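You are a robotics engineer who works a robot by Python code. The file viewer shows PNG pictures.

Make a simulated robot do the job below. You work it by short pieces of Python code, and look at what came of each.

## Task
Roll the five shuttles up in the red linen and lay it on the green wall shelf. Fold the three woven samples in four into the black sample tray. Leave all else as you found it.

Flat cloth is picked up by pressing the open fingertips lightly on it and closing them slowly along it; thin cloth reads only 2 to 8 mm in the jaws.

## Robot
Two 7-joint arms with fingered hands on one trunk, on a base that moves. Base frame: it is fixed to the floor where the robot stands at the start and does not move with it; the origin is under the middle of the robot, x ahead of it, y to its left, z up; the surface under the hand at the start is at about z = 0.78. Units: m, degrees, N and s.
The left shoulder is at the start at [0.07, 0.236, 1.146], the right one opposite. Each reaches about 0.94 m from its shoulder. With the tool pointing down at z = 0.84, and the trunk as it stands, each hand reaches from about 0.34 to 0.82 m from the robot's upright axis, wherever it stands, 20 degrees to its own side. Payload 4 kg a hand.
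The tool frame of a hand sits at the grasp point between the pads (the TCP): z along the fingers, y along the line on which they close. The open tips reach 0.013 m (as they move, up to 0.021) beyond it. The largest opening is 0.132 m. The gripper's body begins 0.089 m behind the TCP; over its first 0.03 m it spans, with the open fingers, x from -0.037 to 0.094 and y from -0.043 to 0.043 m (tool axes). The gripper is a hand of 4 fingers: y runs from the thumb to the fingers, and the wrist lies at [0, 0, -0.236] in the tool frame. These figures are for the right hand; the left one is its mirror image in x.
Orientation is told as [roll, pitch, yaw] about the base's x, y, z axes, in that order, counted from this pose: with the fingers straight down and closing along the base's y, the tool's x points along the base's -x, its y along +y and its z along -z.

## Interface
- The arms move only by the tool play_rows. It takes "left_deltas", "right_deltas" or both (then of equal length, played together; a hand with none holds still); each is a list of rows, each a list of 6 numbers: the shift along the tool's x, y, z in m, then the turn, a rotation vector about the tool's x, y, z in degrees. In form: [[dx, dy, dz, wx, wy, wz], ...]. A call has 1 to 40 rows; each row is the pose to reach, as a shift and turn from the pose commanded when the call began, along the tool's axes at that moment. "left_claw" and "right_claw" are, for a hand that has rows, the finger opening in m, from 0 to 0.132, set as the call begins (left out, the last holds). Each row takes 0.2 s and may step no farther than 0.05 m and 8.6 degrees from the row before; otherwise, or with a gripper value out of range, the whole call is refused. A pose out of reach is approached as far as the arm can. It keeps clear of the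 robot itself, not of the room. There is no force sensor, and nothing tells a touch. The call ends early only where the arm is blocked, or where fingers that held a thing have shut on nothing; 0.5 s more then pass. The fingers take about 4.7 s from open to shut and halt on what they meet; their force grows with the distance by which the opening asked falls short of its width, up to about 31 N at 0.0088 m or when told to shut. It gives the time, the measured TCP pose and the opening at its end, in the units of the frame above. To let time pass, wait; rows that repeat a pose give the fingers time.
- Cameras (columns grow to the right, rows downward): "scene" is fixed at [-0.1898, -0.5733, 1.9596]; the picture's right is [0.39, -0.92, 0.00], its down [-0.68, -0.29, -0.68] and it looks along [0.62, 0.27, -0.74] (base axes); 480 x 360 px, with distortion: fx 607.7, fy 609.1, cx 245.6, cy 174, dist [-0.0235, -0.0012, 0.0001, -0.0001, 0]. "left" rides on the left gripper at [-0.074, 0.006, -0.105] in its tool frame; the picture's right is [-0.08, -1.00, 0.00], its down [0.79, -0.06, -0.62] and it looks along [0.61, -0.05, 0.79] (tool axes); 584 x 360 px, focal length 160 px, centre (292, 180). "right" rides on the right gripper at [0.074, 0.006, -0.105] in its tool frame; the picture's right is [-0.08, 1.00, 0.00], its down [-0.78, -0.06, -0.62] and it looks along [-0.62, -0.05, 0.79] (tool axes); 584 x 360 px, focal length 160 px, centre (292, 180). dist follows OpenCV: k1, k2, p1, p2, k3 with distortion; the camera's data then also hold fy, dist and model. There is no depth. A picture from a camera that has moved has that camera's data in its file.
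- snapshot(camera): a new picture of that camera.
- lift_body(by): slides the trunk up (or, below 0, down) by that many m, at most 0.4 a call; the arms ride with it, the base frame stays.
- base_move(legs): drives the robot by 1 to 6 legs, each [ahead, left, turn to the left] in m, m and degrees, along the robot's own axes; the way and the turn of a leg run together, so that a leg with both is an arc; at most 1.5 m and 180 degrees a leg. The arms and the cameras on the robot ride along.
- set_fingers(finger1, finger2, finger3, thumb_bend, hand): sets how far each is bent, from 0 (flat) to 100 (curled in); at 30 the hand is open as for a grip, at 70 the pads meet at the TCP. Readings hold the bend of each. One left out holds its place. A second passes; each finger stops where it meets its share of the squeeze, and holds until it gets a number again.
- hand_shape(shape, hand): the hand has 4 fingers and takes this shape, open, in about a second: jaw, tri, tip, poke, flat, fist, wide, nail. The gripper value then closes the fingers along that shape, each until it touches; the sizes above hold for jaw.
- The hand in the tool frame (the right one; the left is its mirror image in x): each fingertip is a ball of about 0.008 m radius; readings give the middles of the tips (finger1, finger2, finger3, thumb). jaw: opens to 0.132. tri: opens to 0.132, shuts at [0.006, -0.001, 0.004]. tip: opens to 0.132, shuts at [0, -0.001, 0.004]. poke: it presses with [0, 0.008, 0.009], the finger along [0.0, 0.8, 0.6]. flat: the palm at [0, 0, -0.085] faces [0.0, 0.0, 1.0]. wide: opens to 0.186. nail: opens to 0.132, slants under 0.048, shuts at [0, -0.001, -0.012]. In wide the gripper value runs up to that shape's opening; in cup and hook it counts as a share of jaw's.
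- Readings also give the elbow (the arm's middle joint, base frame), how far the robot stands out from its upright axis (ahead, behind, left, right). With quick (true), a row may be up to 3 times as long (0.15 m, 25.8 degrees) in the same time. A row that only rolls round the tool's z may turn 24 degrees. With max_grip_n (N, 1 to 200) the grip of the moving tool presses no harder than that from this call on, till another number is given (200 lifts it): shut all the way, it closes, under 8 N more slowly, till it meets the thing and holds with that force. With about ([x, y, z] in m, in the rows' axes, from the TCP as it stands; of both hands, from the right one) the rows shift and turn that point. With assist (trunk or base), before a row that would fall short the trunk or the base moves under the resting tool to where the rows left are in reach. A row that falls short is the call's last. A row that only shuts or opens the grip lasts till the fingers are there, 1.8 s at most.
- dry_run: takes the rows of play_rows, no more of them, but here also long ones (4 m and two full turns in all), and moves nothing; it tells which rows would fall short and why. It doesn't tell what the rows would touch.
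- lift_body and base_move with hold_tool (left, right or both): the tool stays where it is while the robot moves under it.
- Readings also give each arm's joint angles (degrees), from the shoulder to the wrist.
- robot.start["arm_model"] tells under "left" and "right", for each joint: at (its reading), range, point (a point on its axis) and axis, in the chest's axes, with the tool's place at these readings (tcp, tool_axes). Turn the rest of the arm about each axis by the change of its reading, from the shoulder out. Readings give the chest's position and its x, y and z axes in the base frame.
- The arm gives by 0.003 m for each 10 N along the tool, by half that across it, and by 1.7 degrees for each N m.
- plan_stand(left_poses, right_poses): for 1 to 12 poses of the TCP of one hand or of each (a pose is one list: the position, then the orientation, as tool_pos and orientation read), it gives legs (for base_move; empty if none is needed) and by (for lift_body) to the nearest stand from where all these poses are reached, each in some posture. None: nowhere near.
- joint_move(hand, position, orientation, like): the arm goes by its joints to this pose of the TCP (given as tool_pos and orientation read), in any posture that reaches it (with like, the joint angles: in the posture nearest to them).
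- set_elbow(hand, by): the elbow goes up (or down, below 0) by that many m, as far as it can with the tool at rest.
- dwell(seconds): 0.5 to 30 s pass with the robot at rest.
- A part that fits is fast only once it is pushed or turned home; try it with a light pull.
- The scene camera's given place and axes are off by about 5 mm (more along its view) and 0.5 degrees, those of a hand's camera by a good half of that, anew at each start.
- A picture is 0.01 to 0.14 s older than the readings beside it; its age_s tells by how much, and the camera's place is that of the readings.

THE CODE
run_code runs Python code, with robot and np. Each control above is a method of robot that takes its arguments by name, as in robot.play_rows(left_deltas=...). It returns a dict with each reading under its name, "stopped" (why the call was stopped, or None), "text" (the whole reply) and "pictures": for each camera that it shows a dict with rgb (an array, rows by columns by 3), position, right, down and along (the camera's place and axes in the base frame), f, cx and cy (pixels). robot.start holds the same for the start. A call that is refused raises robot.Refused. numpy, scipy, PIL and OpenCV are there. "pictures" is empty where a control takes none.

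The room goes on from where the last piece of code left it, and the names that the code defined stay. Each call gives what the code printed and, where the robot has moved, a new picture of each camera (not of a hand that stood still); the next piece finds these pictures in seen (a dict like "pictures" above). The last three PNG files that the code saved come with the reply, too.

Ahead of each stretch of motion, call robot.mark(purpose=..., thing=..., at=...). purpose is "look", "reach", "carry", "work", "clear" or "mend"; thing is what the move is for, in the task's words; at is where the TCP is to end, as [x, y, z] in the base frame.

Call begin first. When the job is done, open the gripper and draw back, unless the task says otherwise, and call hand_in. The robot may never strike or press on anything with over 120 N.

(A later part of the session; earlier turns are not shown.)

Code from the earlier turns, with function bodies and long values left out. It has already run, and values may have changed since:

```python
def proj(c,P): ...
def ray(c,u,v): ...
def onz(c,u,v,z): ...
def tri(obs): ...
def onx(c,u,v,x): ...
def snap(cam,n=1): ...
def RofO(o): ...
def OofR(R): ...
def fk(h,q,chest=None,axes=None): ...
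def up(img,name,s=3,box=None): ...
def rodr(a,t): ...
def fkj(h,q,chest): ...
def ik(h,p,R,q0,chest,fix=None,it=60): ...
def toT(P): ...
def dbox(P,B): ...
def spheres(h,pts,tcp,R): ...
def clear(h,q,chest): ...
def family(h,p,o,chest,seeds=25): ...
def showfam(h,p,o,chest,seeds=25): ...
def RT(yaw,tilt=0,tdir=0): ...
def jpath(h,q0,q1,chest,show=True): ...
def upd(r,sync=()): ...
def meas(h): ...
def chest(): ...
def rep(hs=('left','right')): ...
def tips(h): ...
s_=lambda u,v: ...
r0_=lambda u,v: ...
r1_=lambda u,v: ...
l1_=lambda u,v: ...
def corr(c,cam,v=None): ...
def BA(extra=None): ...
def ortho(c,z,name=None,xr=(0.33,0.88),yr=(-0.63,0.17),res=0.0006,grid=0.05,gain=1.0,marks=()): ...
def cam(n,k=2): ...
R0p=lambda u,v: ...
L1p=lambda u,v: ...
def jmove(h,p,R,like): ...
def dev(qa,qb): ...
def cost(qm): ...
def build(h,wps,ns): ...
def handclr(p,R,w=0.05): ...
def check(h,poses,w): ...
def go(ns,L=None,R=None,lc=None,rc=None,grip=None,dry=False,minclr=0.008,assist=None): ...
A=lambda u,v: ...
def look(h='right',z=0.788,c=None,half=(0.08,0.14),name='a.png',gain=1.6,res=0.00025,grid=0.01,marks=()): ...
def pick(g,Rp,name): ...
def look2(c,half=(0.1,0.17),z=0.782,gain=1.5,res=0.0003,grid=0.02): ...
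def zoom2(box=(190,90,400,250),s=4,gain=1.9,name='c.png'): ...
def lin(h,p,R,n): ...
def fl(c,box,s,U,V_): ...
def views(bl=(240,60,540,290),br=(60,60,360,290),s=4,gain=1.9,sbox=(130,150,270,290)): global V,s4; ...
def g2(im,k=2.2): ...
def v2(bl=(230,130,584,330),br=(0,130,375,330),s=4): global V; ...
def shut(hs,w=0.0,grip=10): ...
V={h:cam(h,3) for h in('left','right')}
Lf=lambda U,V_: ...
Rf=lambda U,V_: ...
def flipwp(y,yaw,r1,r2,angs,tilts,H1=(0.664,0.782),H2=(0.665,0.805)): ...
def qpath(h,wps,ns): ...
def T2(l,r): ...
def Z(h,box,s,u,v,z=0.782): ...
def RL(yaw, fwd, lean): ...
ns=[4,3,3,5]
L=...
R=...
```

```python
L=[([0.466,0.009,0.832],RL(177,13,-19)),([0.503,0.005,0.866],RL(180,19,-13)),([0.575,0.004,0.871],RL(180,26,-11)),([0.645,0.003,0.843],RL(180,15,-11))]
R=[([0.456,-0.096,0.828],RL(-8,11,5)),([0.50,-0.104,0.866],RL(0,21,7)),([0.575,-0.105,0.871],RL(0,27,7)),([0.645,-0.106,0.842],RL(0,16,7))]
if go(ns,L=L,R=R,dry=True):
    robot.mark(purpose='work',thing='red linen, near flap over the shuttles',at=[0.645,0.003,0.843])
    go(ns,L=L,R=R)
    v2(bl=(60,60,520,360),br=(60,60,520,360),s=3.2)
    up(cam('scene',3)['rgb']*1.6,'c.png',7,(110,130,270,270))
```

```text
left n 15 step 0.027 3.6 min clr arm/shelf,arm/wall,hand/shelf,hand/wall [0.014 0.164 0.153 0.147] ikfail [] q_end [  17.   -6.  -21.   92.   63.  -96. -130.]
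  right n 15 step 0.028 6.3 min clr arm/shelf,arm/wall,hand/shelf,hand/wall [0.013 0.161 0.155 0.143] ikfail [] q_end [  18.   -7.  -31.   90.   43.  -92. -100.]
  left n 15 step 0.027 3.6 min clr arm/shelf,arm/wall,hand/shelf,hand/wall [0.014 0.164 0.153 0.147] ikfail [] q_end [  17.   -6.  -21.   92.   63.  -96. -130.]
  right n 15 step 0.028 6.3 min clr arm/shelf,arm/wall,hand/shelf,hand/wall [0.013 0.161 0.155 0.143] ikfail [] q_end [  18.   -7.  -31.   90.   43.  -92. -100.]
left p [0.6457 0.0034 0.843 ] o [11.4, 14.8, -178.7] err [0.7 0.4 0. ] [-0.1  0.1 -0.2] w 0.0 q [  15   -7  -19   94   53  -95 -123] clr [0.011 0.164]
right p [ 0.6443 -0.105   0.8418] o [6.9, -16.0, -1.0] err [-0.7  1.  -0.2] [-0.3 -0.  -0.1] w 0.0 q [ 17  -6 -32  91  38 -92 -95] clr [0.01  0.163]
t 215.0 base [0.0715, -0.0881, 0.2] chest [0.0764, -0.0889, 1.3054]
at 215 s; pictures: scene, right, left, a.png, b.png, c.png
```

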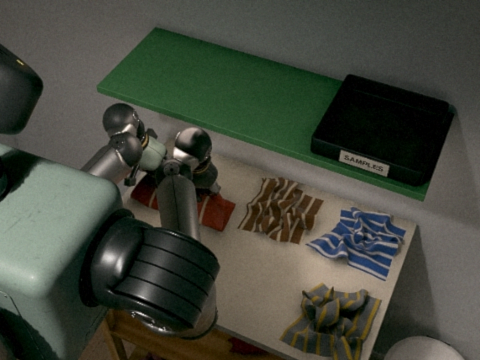

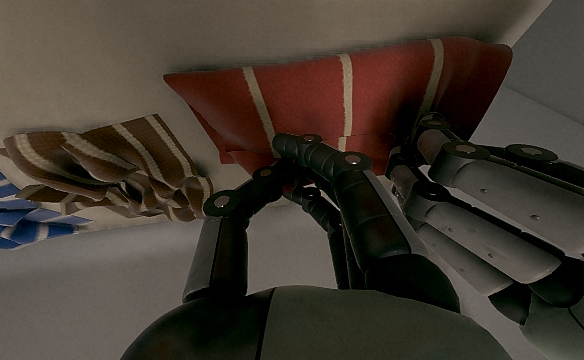

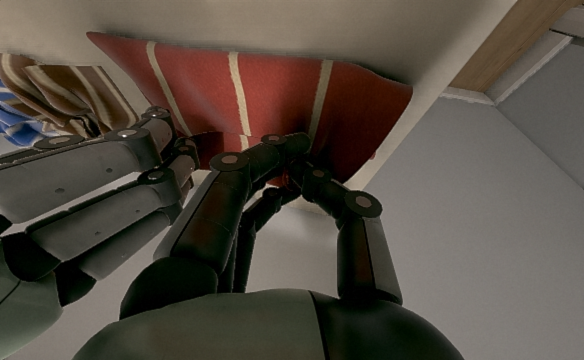

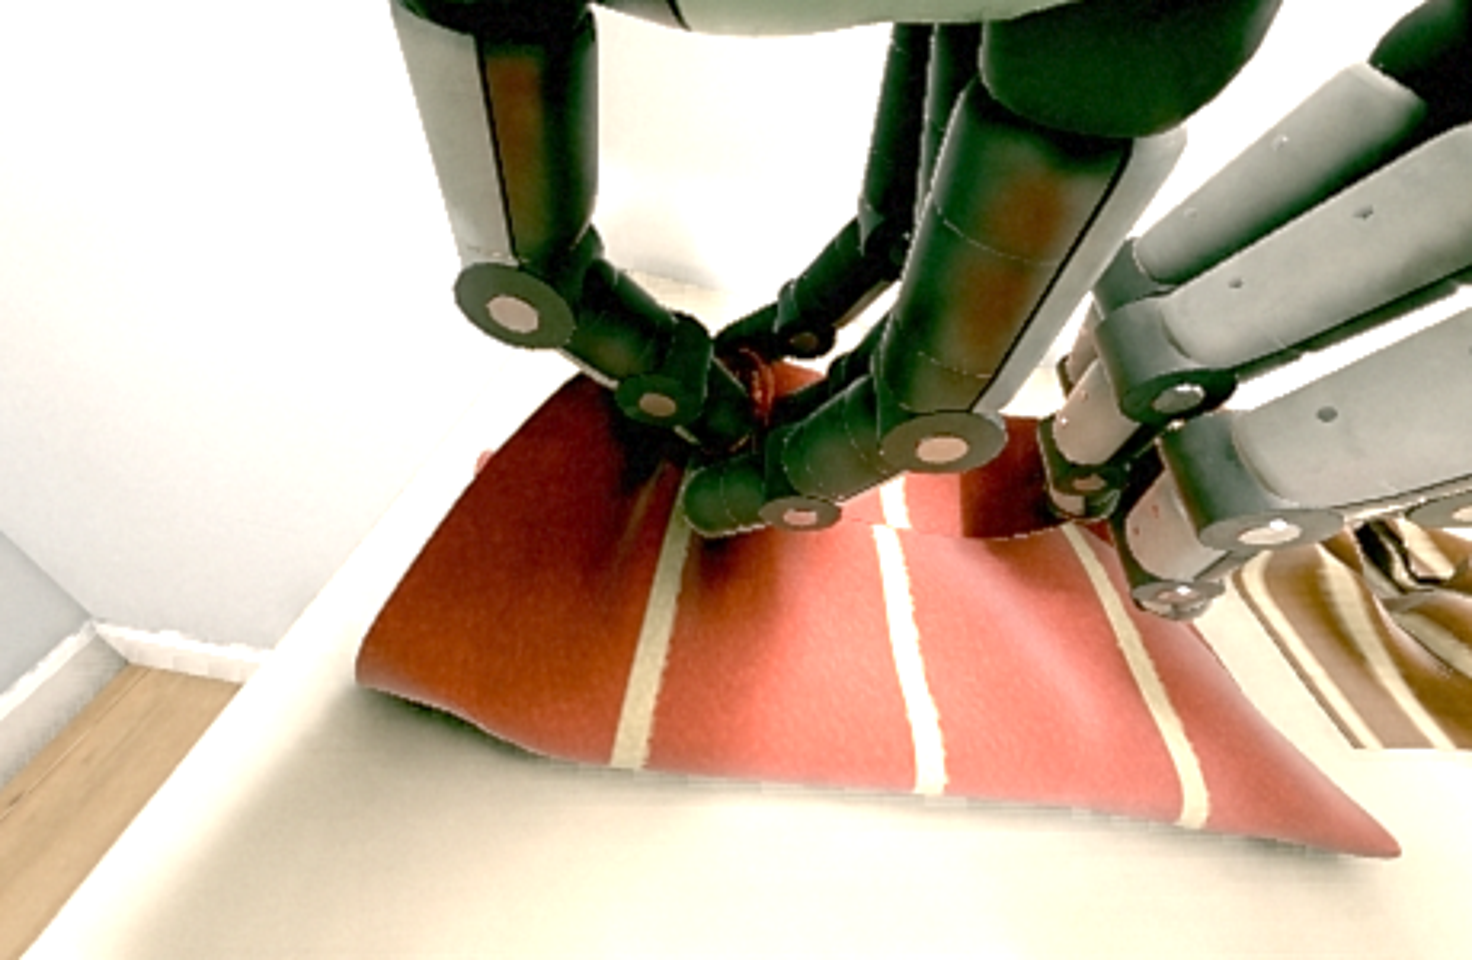

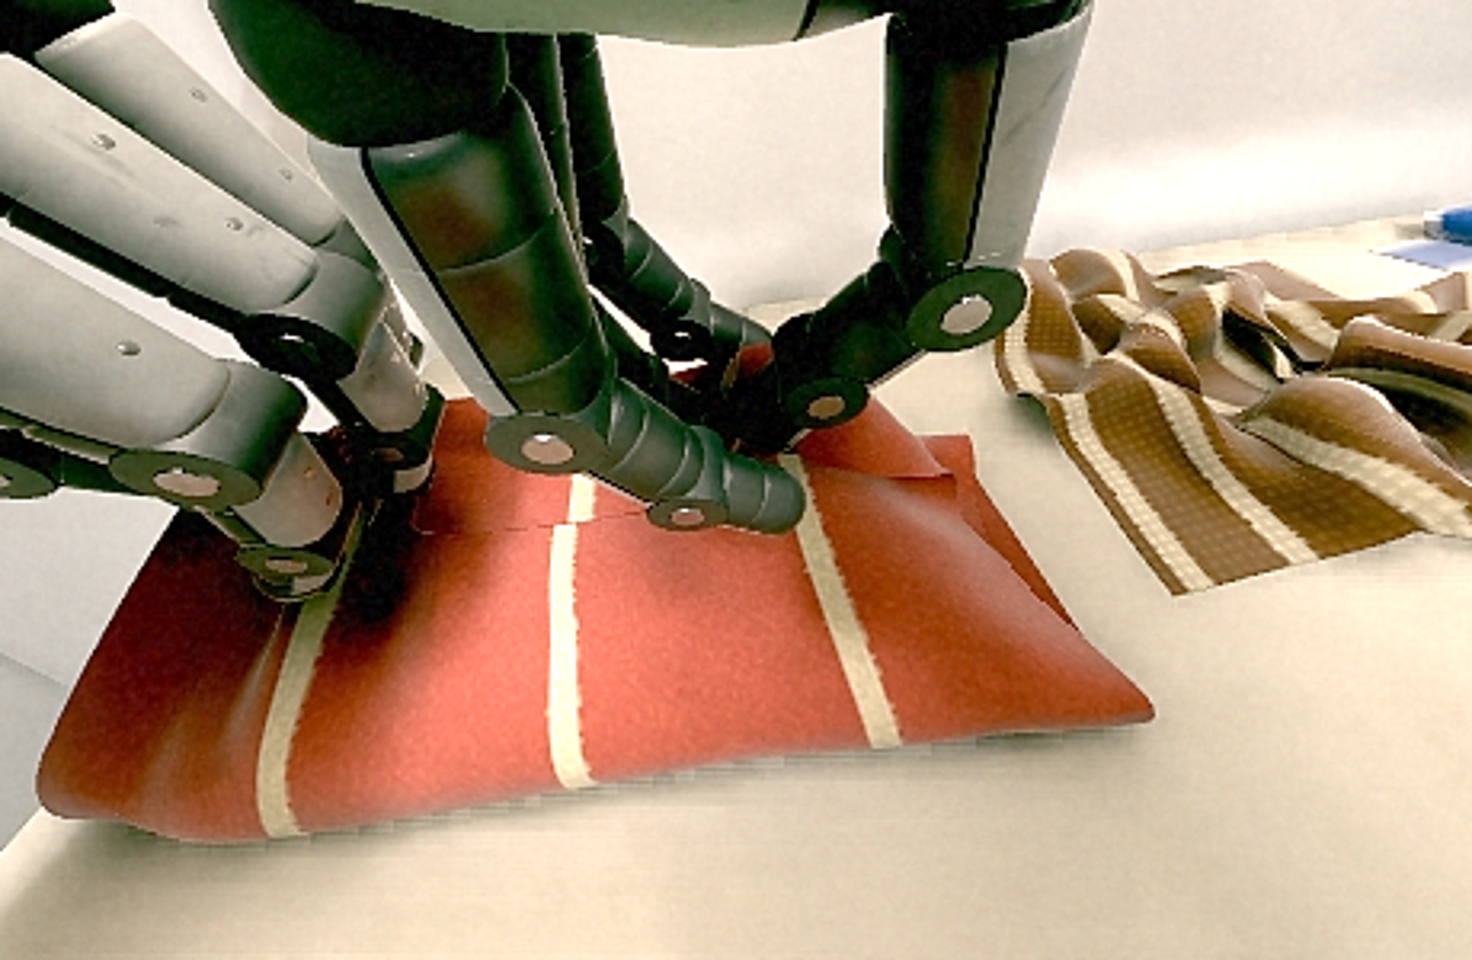

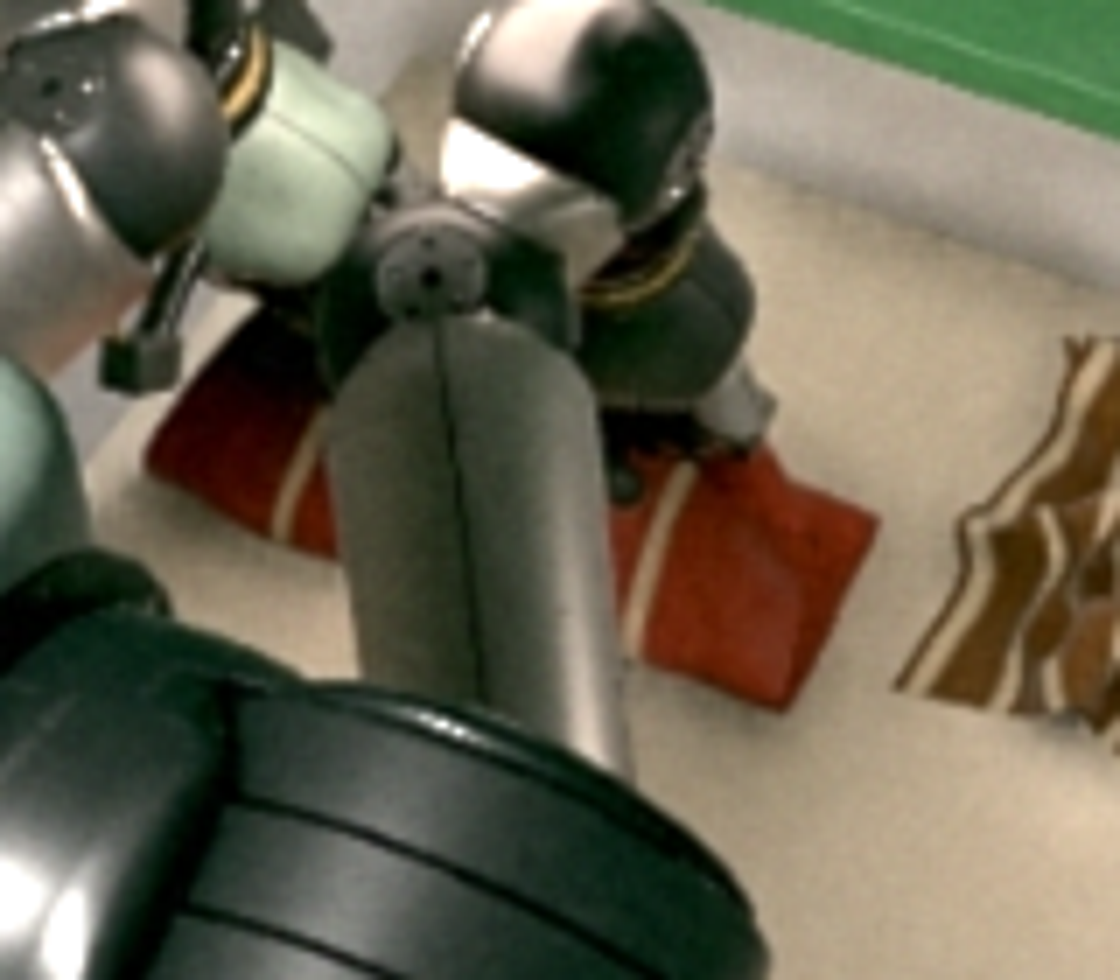

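```python
B=(60,60,520,360); s=3.2
print('near fold s1',T2((628,768),(288,836)))
print('near fold s2',T2((930,793),(577,786)))
print('near fold s3',T2((1190,828),(885,748)))
print('near corner R',T2((1400,855),(1153,717)))
print('near corner L',T2((358,680),(42,805)))
print('edge s2',T2((897,527),(580,521)))
print('far fold corner R', Z('right',B,s,970,436,0.79))
print(V['left']['position'],V['right']['position'])
```

```text
near fold s1 (array([0.5874, 0.0157, 0.7807]), array([0.0012, 0.0012]))
near fold s2 (array([ 0.5891, -0.0557,  0.7841]), array([0.0011, 0.0011]))
near fold s3 (array([ 0.5899, -0.1277,  0.7809]), array([0.0009, 0.0009]))
near corner R (array([ 0.5892, -0.1879,  0.7824]), array([0.001, 0.001]))
near corner L (array([0.5947, 0.0752, 0.7927]), array([0., 0.]))
edge s2 (array([ 0.6495, -0.0511,  0.8052]), array([0.0008, 0.0008]))
far fold corner R [ 0.6753 -0.1822  0.79  ]
[0.55003332 0.01785913 0.92288199] [ 0.54470971 -0.11184497  0.92259275]
at 215 s; pictures: none, as the robot has not moved
```

```python
L=[([0.664,0.003,0.836],RL(180,8,-11)),([0.684,0.003,0.829],RL(180,-1,-11))]
R=[([0.664,-0.106,0.835],RL(0,9,7)),([0.684,-0.106,0.827],RL(0,-1,7))]
if go([3,3],L=L,R=R,dry=True):
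    robot.mark(purpose='work',thing='red linen, drawn snug round the shuttles',at=[0.684,0.003,0.829])
    go([3,3],L=L,R=R)
    v2(bl=(60,60,520,360),br=(60,60,520,360),s=3.2)
    up(cam('scene',3)['rgb']*1.6,'c.png',7,(110,130,270,270))
```

```text
left n 6 step 0.009 3.7 min clr arm/shelf,arm/wall,hand/shelf,hand/wall [0.013 0.099 0.181 0.108] ikfail [] q_end [  32.  -10.  -13.   67.   48. -103. -121.]
  right n 6 step 0.009 4.2 min clr arm/shelf,arm/wall,hand/shelf,hand/wall [0.012 0.092 0.183 0.104] ikfail [] q_end [ 33. -14. -17.  64.  32. -99. -99.]
DRY: right hand would fall short: row 2, 3, 4, 5, 6 (row 2: the arm would meet the robot's body; short by 0.005 m and 2.0 degrees; another posture of the arm reaches the last pose; with assist the robot looks for a place from which the rows are in reach)
left fingertips at the last pose, as now bent (base frame): [[0.661, 0.009, 0.825], [0.684, -0.008, 0.825], [0.707, 0.008, 0.824], [0.684, 0.01, 0.824]]
right fingertips at the last pose, as now bent (base frame): [[0.661, -0.111, 0.824], [0.684, -0.097, 0.821], [0.707, -0.11, 0.823], [0.684, -0.113, 0.823]]
at 215 s; pictures: scene
```

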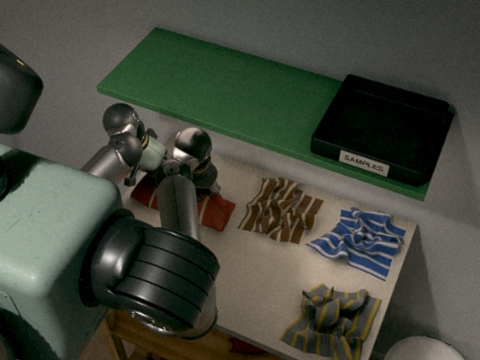

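```python
L=[([0.664,0.005,0.836],RL(180,8,-11)),([0.684,0.006,0.829],RL(180,-1,-11))]
R=[([0.664,-0.112,0.833],RL(0,10,1)),([0.684,-0.114,0.826],RL(0,0,-1))]
if go([3,3],L=L,R=R,dry=True):
    robot.mark(purpose='work',thing='red linen, drawn snug round the shuttles',at=[0.684,0.006,0.829])
    go([3,3],L=L,R=R)
    v2(bl=(60,60,520,360),br=(60,60,520,360),s=3.2)
    up(cam('scene',3)['rgb']*1.6,'c.png',7,(110,130,270,270))
```

```text
left n 6 step 0.009 3.7 min clr arm/shelf,arm/wall,hand/shelf,hand/wall [0.013 0.099 0.181 0.109] ikfail [] q_end [  32.   -9.  -12.   67.   48. -103. -121.]
  right n 6 step 0.009 4.3 min clr arm/shelf,arm/wall,hand/shelf,hand/wall [0.013 0.097 0.185 0.105] ikfail [] q_end [  35.  -12.  -27.   62.   33. -100.  -94.]
  left n 6 step 0.009 3.7 min clr arm/shelf,arm/wall,hand/shelf,hand/wall [0.013 0.099 0.181 0.109] ikfail [] q_end [  32.   -9.  -12.   67.   48. -103. -121.]
  right n 6 step 0.009 4.3 min clr arm/shelf,arm/wall,hand/shelf,hand/wall [0.013 0.097 0.185 0.105] ikfail [] q_end [  35.  -12.  -27.   62.   33. -100.  -94.]
left p [0.6841 0.0061 0.8286] o [11.1, -1.0, -180.0] err [ 0.1  0.1 -0.4] [-0.1  0.   0.1] w 0.0 q [  32  -10  -13   67   51 -103 -124] clr [0.015 0.1  ]
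right p [ 0.6843 -0.1128  0.8263] o [-1.1, -0.2, 0.0] err [0.3 1.2 0.3] [-0.1 -0.2 -0. ] w 0.0 q [  35  -12  -28   62   37 -100  -97] clr [0.013 0.098]
t 216.7 base [0.0715, -0.0881, 0.2] chest [0.0774, -0.0887, 1.3063]
at 217 s; pictures: scene, right, left, a.png, b.png, c.png
```

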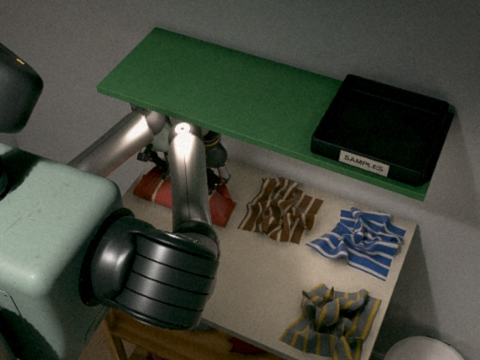

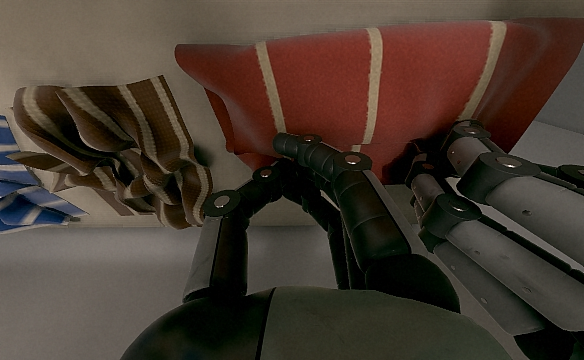

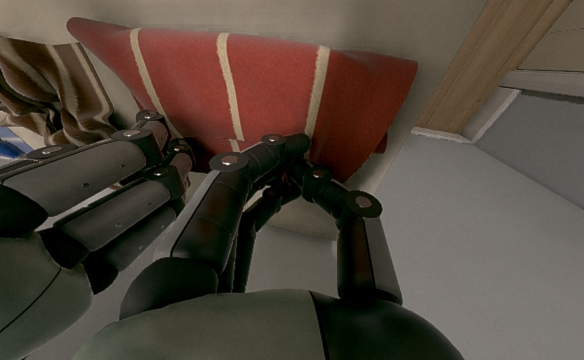

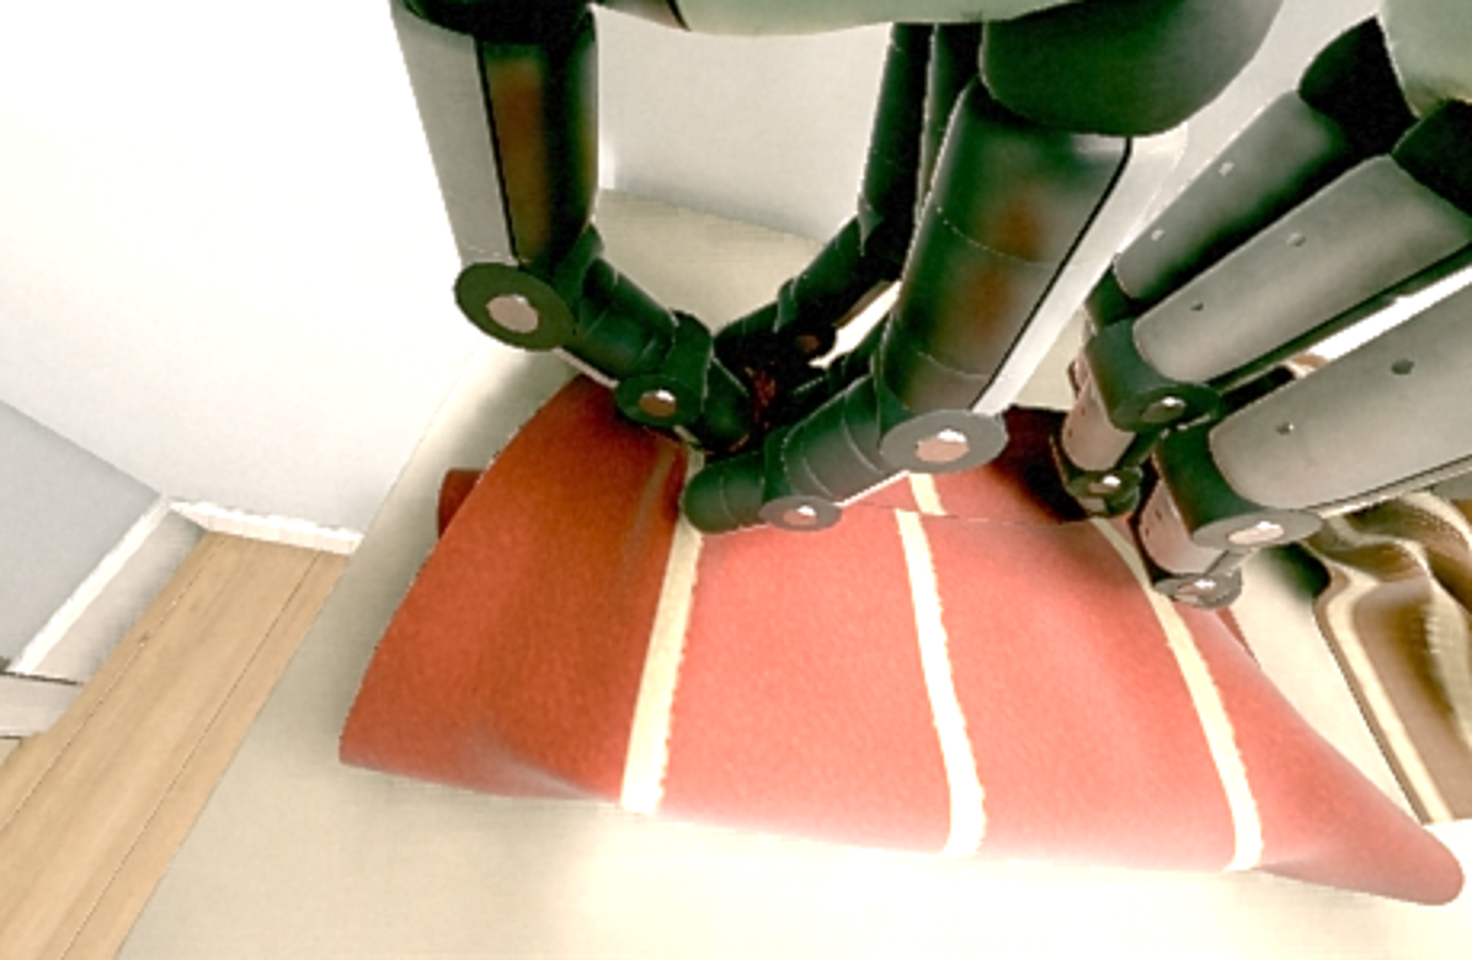

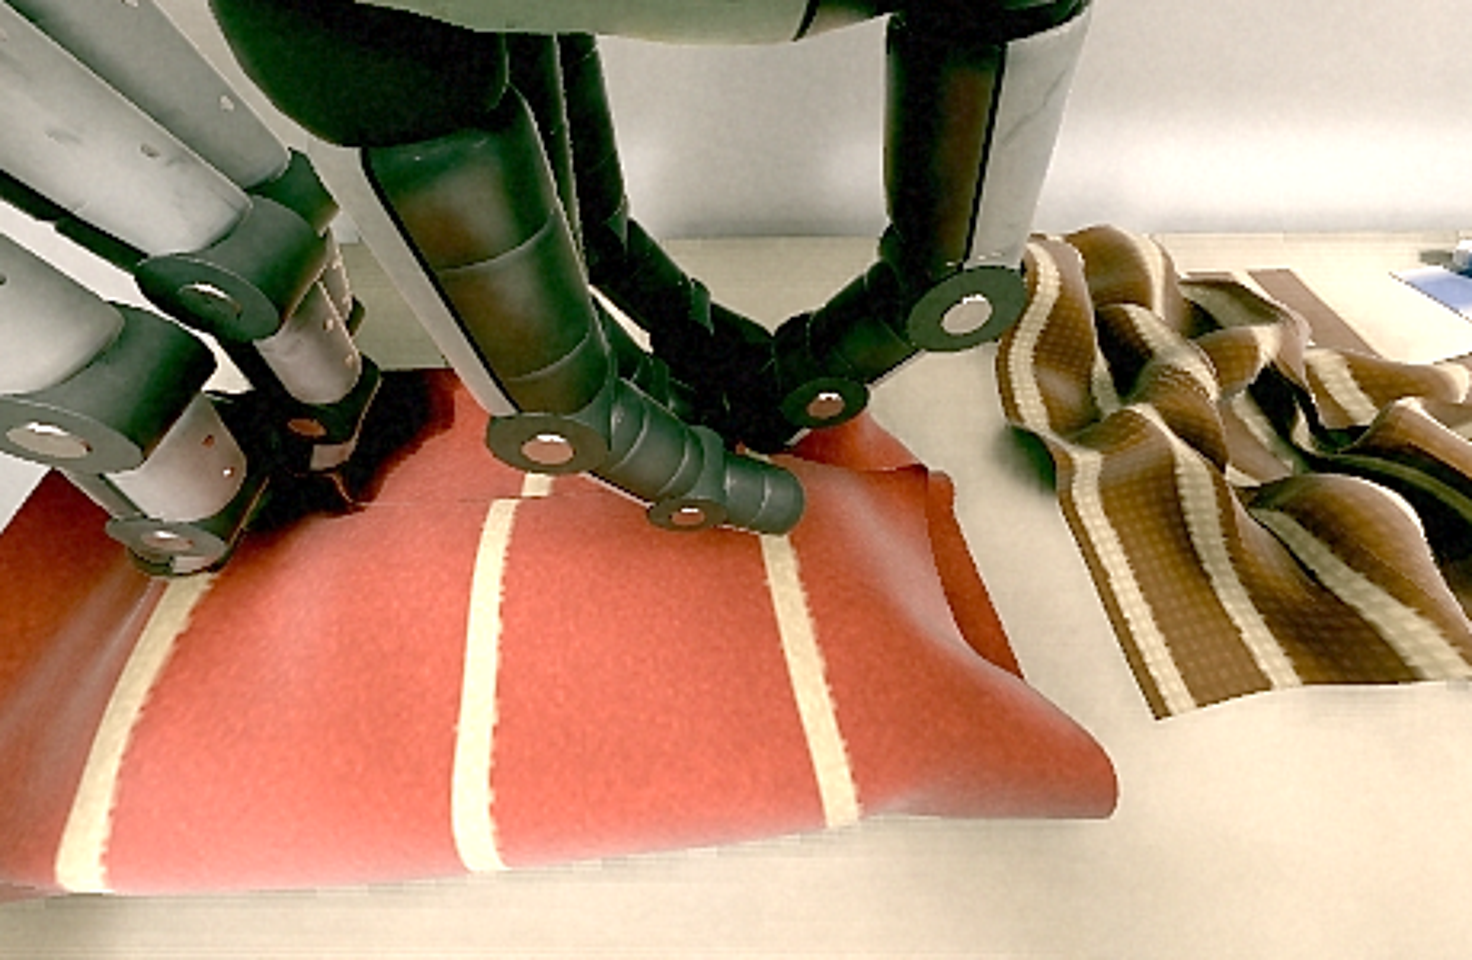

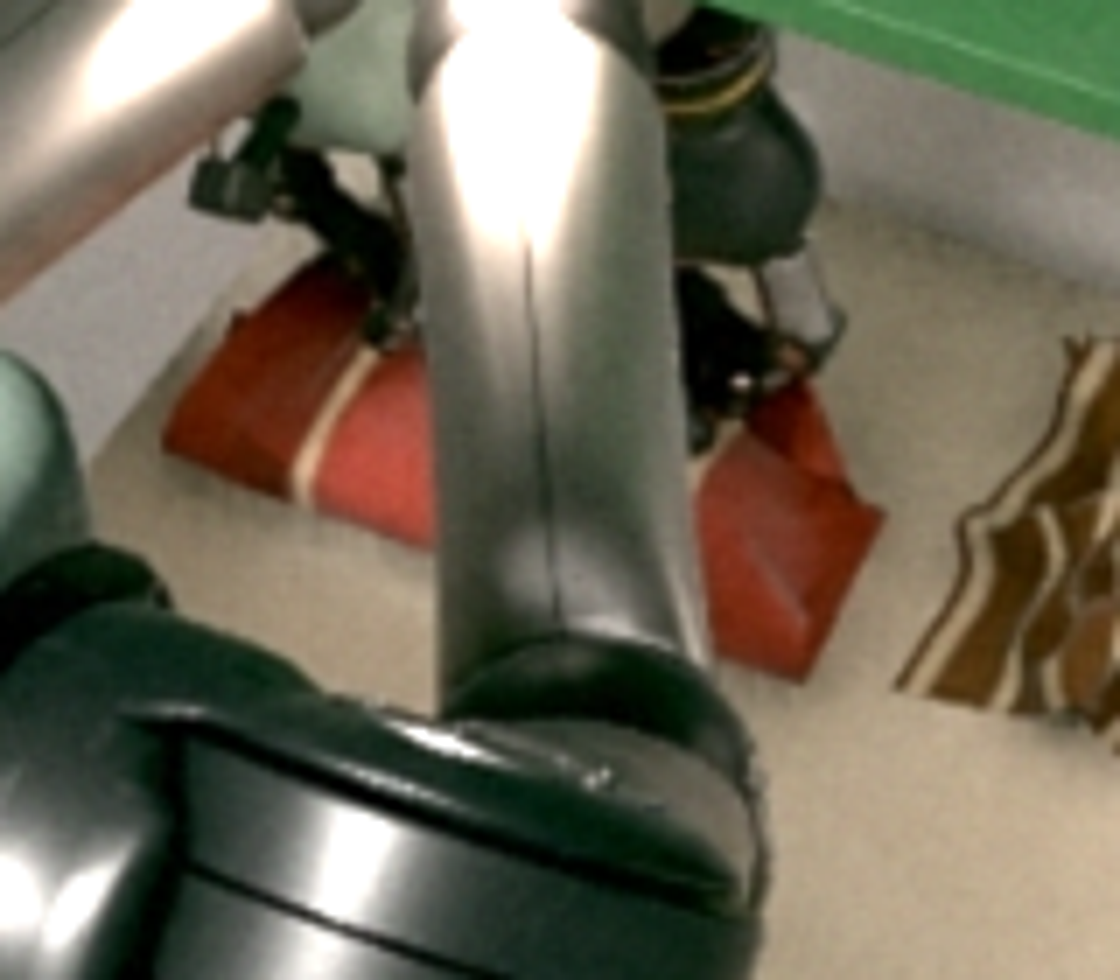

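```python
print('near fold s1',T2((640,812),(83,888)))
print('near fold s2',T2((962,853),(482,868)))
print('near fold s3',T2((1243,868),(845,824)))
print('edge s2',T2((931,514),(535,497)))
print('far fold corner R', Z('right',B,s,945,474,0.79),'L',Z('left',B,s,450,470,0.79))
# profile of the middle stripe from both cameras
def stripe_profile(h1='left',h2='right'):
    pass
for (ul,vl) in ((912,530),(922,600),(935,680),(955,760),(965,820)):
    c,a,b=fl(V['left'],B,s,ul,vl); d=ray(c,a,b); best=None
    pts=np.array([[500,505],[492,560],[482,640],[476,720],[474,800],[476,850],[484,868]],float)
    for t in np.linspace(0,1,200):
        i=min(int(t*6),5); q=pts[i]+(pts[i+1]-pts[i])*(t*6-i)
        p,e=tri([(c,a,b),fl(V['right'],B,s,*q)])
        if best is None or e[0]<best[1]: best=(p,e[0])
    print(best[0].round(4),round(best[1],4))
```

```text
near fold s1 (array([0.6056, 0.0162, 0.796 ]), array([0.0002, 0.0002]))
near fold s2 (array([ 0.6027, -0.0558,  0.791 ]), array([0.0008, 0.0008]))
near fold s3 (array([ 0.6038, -0.1299,  0.789 ]), array([0.0012, 0.0012]))
edge s2 (array([ 0.679 , -0.0556,  0.7992]), array([0.0003, 0.0003]))
far fold corner R [ 0.682  -0.1777  0.79  ] L [0.674  0.0825 0.79  ]
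[ 0.6724 -0.0478  0.8014] 0.0
[ 0.6539 -0.0488  0.8002] 0.0001
[ 0.6356 -0.0504  0.7988] 0.0
[ 0.6198 -0.053   0.7984] 0.0
[ 0.6093 -0.0546  0.7962] 0.0
at 217 s; pictures: none, as the robot has not moved
```

```python
robot.mark(purpose='clear',thing='red linen, tail of the roll',at=[0.695,0.03,0.829])
L=[([0.692,0.010,0.829],RL(180,-1,-10)),([0.697,0.032,0.829],RL(180,0,-6))]
R=[([0.692,-0.118,0.826],RL(0,0,-1)),([0.697,-0.138,0.826],RL(0,0,-1))]
go([2,4],L=L,R=R,lc=0.04,rc=0.04)
v2(bl=(60,60,520,360),br=(60,60,520,360),s=3.2)
up(cam('scene',3)['rgb']*1.6,'c.png',7,(110,130,270,270))
```

```text
left n 6 step 0.008 1.4 min clr arm/shelf,arm/wall,hand/shelf,hand/wall [0.016 0.089 0.198 0.098] ikfail [] q_end [  34.   -7.  -16.   65.   50. -102. -122.]
  right n 6 step 0.007 0.0 min clr arm/shelf,arm/wall,hand/shelf,hand/wall [0.018 0.083 0.208 0.091] ikfail [] q_end [ 36. -11. -24.  60.  35. -99. -99.]
left p [0.6976 0.032  0.8288] o [6.2, 0.0, -179.9] err [ 0.6  0.  -0.2] [-0.2 -0.   0.1] w 0.0392 q [  34   -7  -16   65   50 -102 -122] clr [0.012 0.09 ]
right p [ 0.697  -0.1372  0.8257] o [-1.1, -0.2, 0.0] err [ 0.   0.8 -0.3] [-0.1 -0.2 -0. ] w 0.0382 q [ 36 -10 -25  61  35 -99 -98] clr [0.013 0.084]
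t 218.8 base [0.0715, -0.0881, 0.2] chest [0.0779, -0.0887, 1.3063]
at 219 s; pictures: scene, right, left, a.png, b.png, c.png
```

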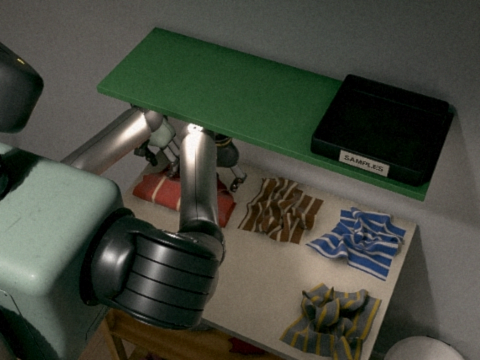

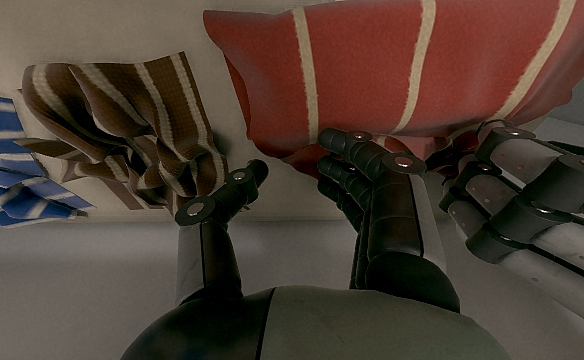

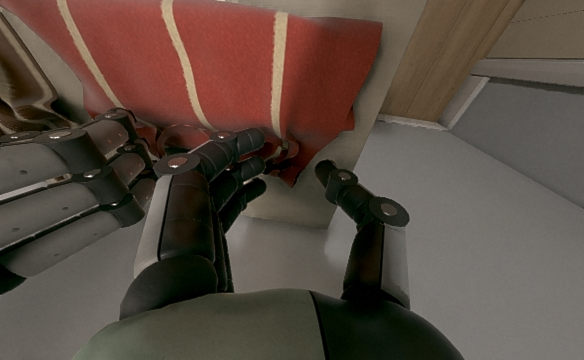

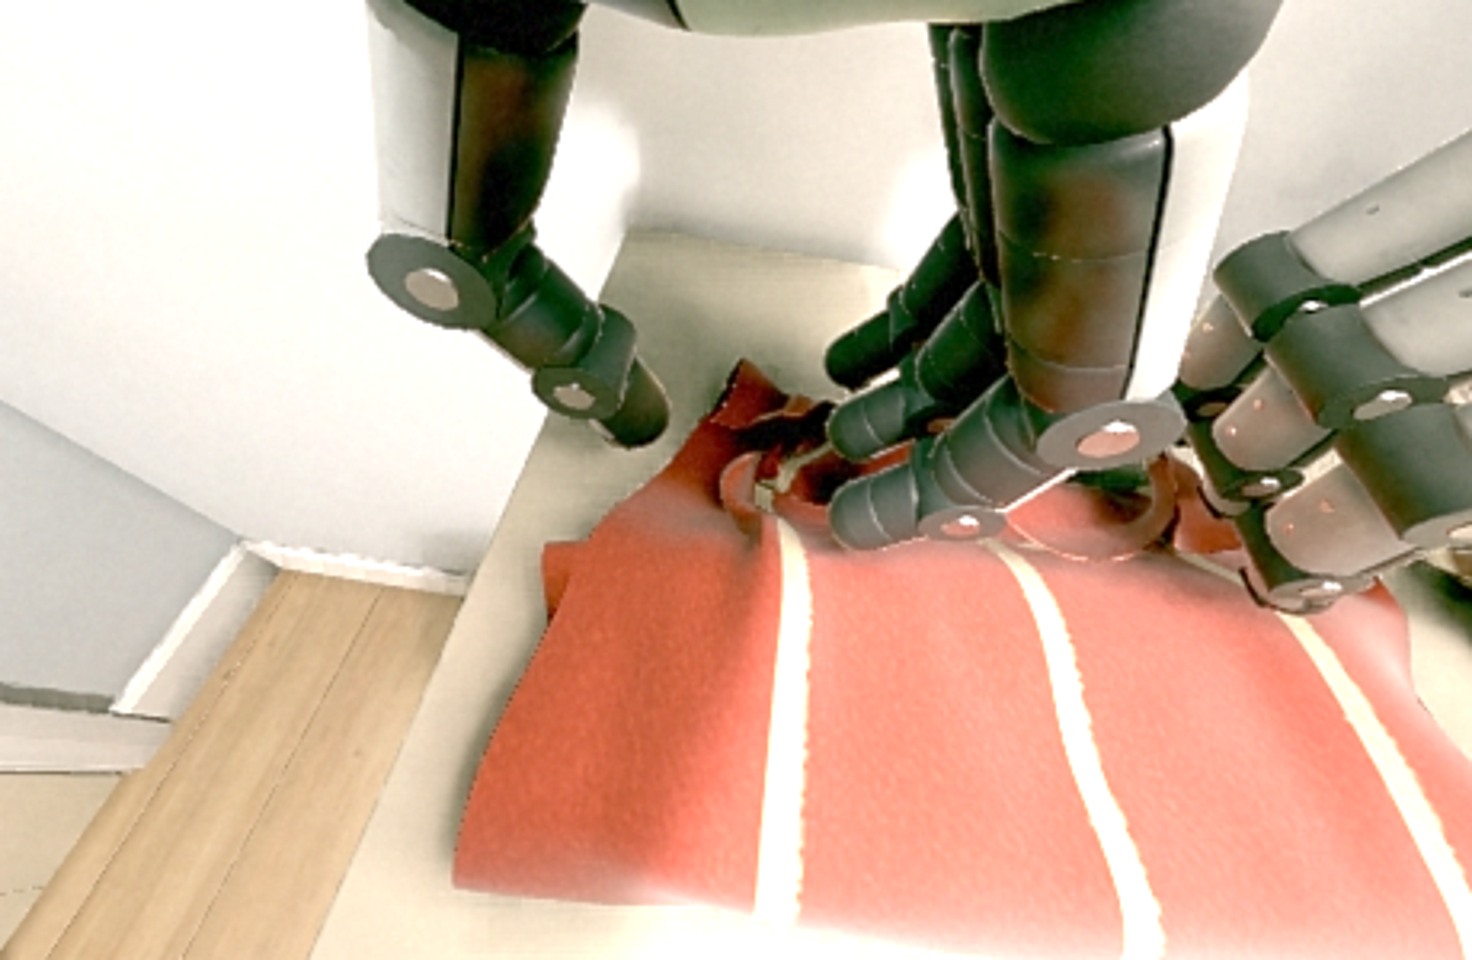

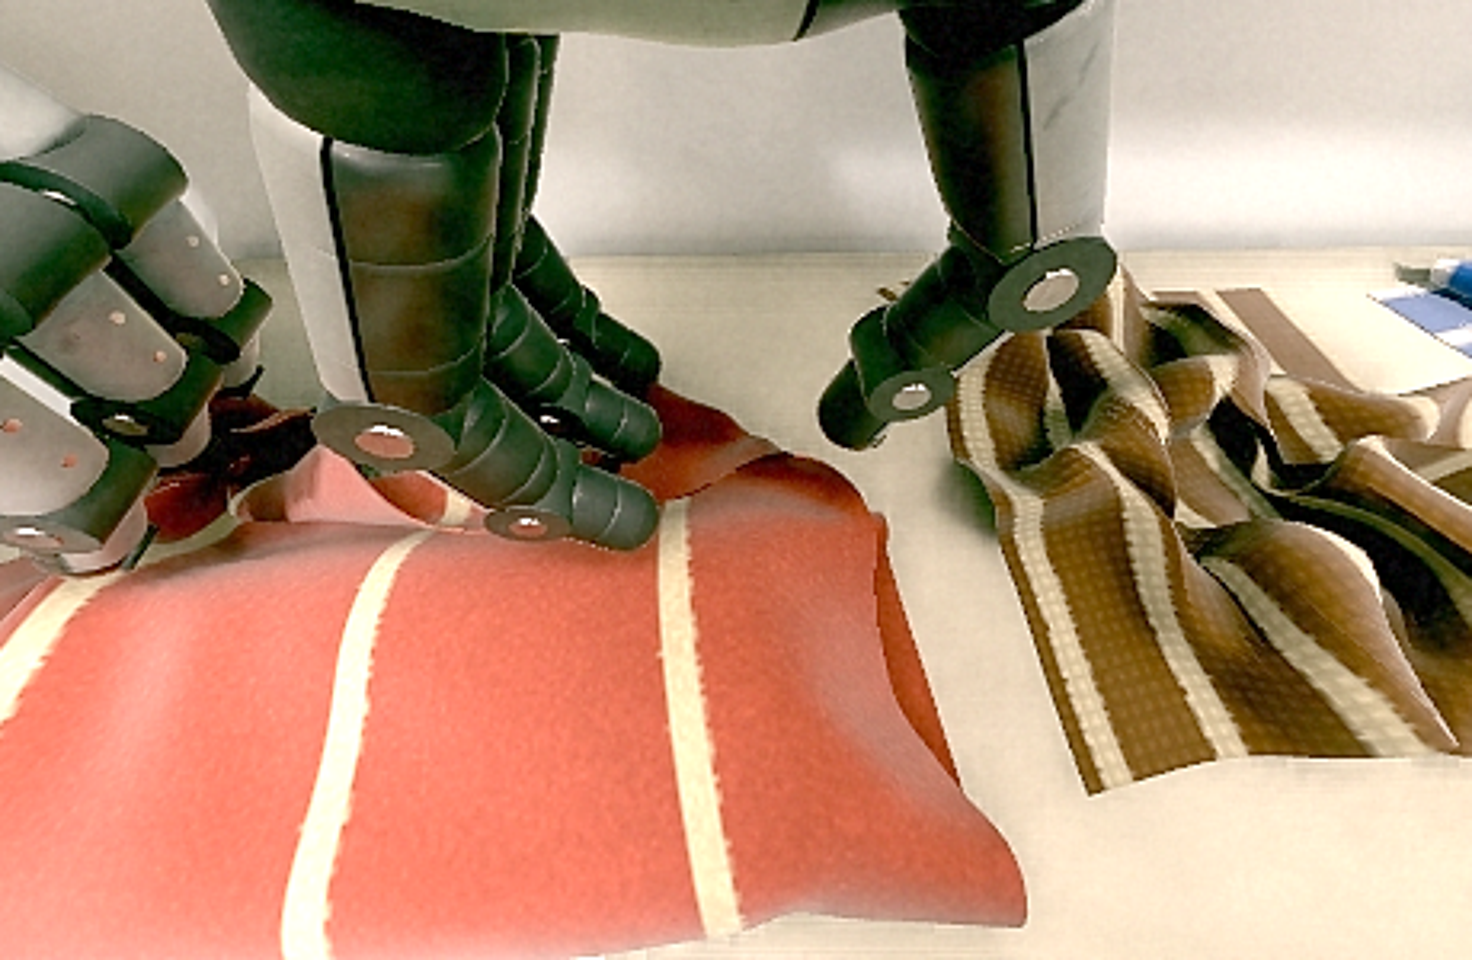

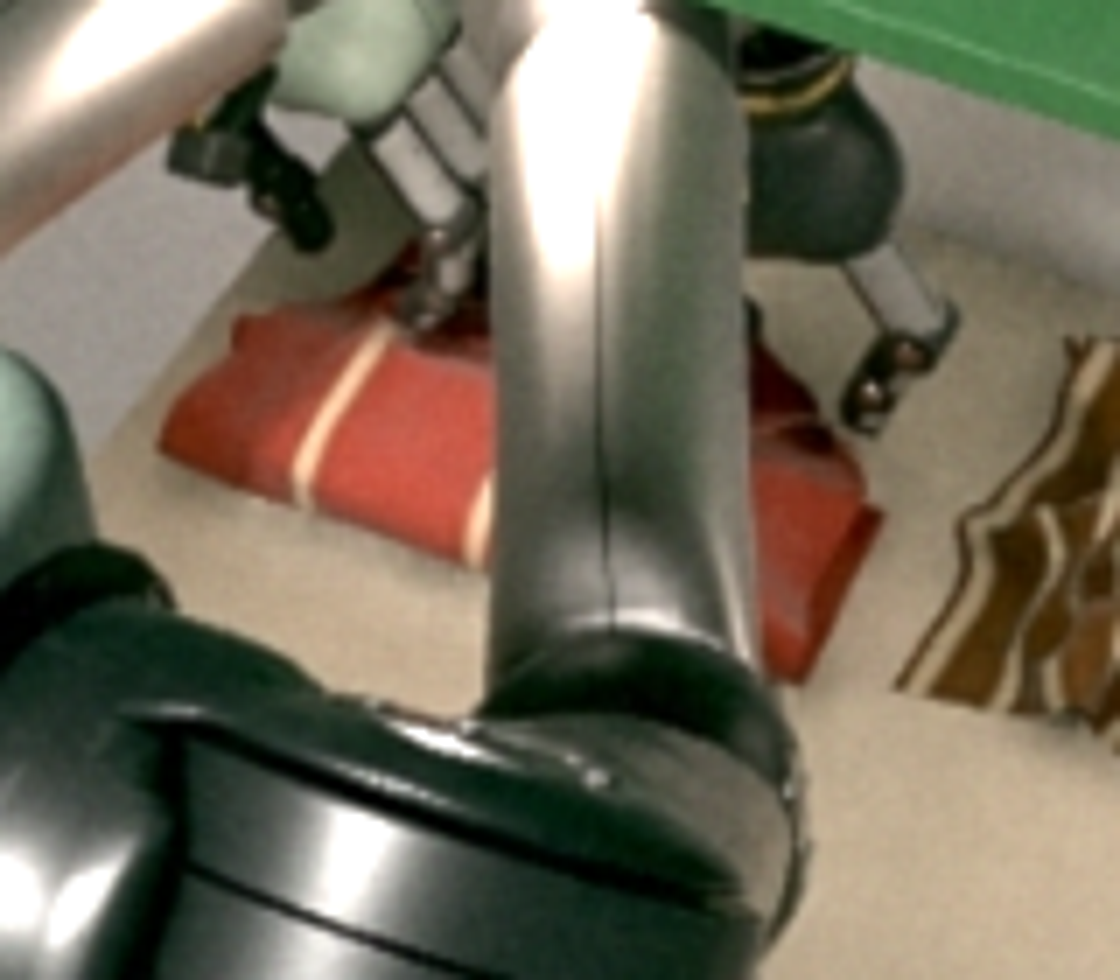

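```python
robot.mark(purpose='reach',thing='the roll of red linen',at=[0.645,-0.05,0.83])
L=[([0.685,0.028,0.831],RT(195,5)),([0.655,-0.01,0.832],RT(235,7)),([0.643,-0.050,0.828],RT(270,4))]
R=[([0.675,-0.165,0.834],RT(0,9)),([0.61,-0.235,0.85],RT(0,19)),([0.56,-0.27,0.86],RT(0,17))]
go([4,6,6],L=L,R=R,lc=0.10)
v2(bl=(60,100,540,360),br=(0,130,375,330),s=3.1)
ortho(V['left'],0.79,'c.png',xr=(0.56,0.78),yr=(-0.18,0.12),res=0.0003,grid=0.01,gain=1.7,marks=list(tips('left')))
```

```text
left n 16 step 0.010 7.7 min clr arm/shelf,arm/wall,hand/shelf,hand/wall [0.013 0.092 0.197 0.092] ikfail [] q_end [  36.   -5.  -47.   66.   83. -110.  -38.]
  right n 16 step 0.018 3.0 min clr arm/shelf,arm/wall,hand/shelf,hand/wall [0.01  0.087 0.169 0.094] ikfail [] q_end [   5.   17.  -29.  118.   44. -102. -101.]
left p [ 0.6433 -0.0499  0.8275] o [3.8, 0.1, -90.0] err [ 0.3  0.1 -0.5] [0.1 0.2 0. ] w 0.0998 q [  32   -5  -42   72   68 -106  -27] clr [0.013 0.147]
right p [ 0.5604 -0.2701  0.8601] o [-0.1, -17.0, 0.0] err [ 0.4 -0.1  0.1] [-0.1 -0.  -0. ] w 0.0383 q [   5   17  -30  118   45 -102 -100] clr [0.054 0.243]
t 223.2 base [0.0715, -0.0881, 0.2] chest [0.0765, -0.0898, 1.3056]
at 223 s; pictures: scene, right, left, a.png, b.png, c.png
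```

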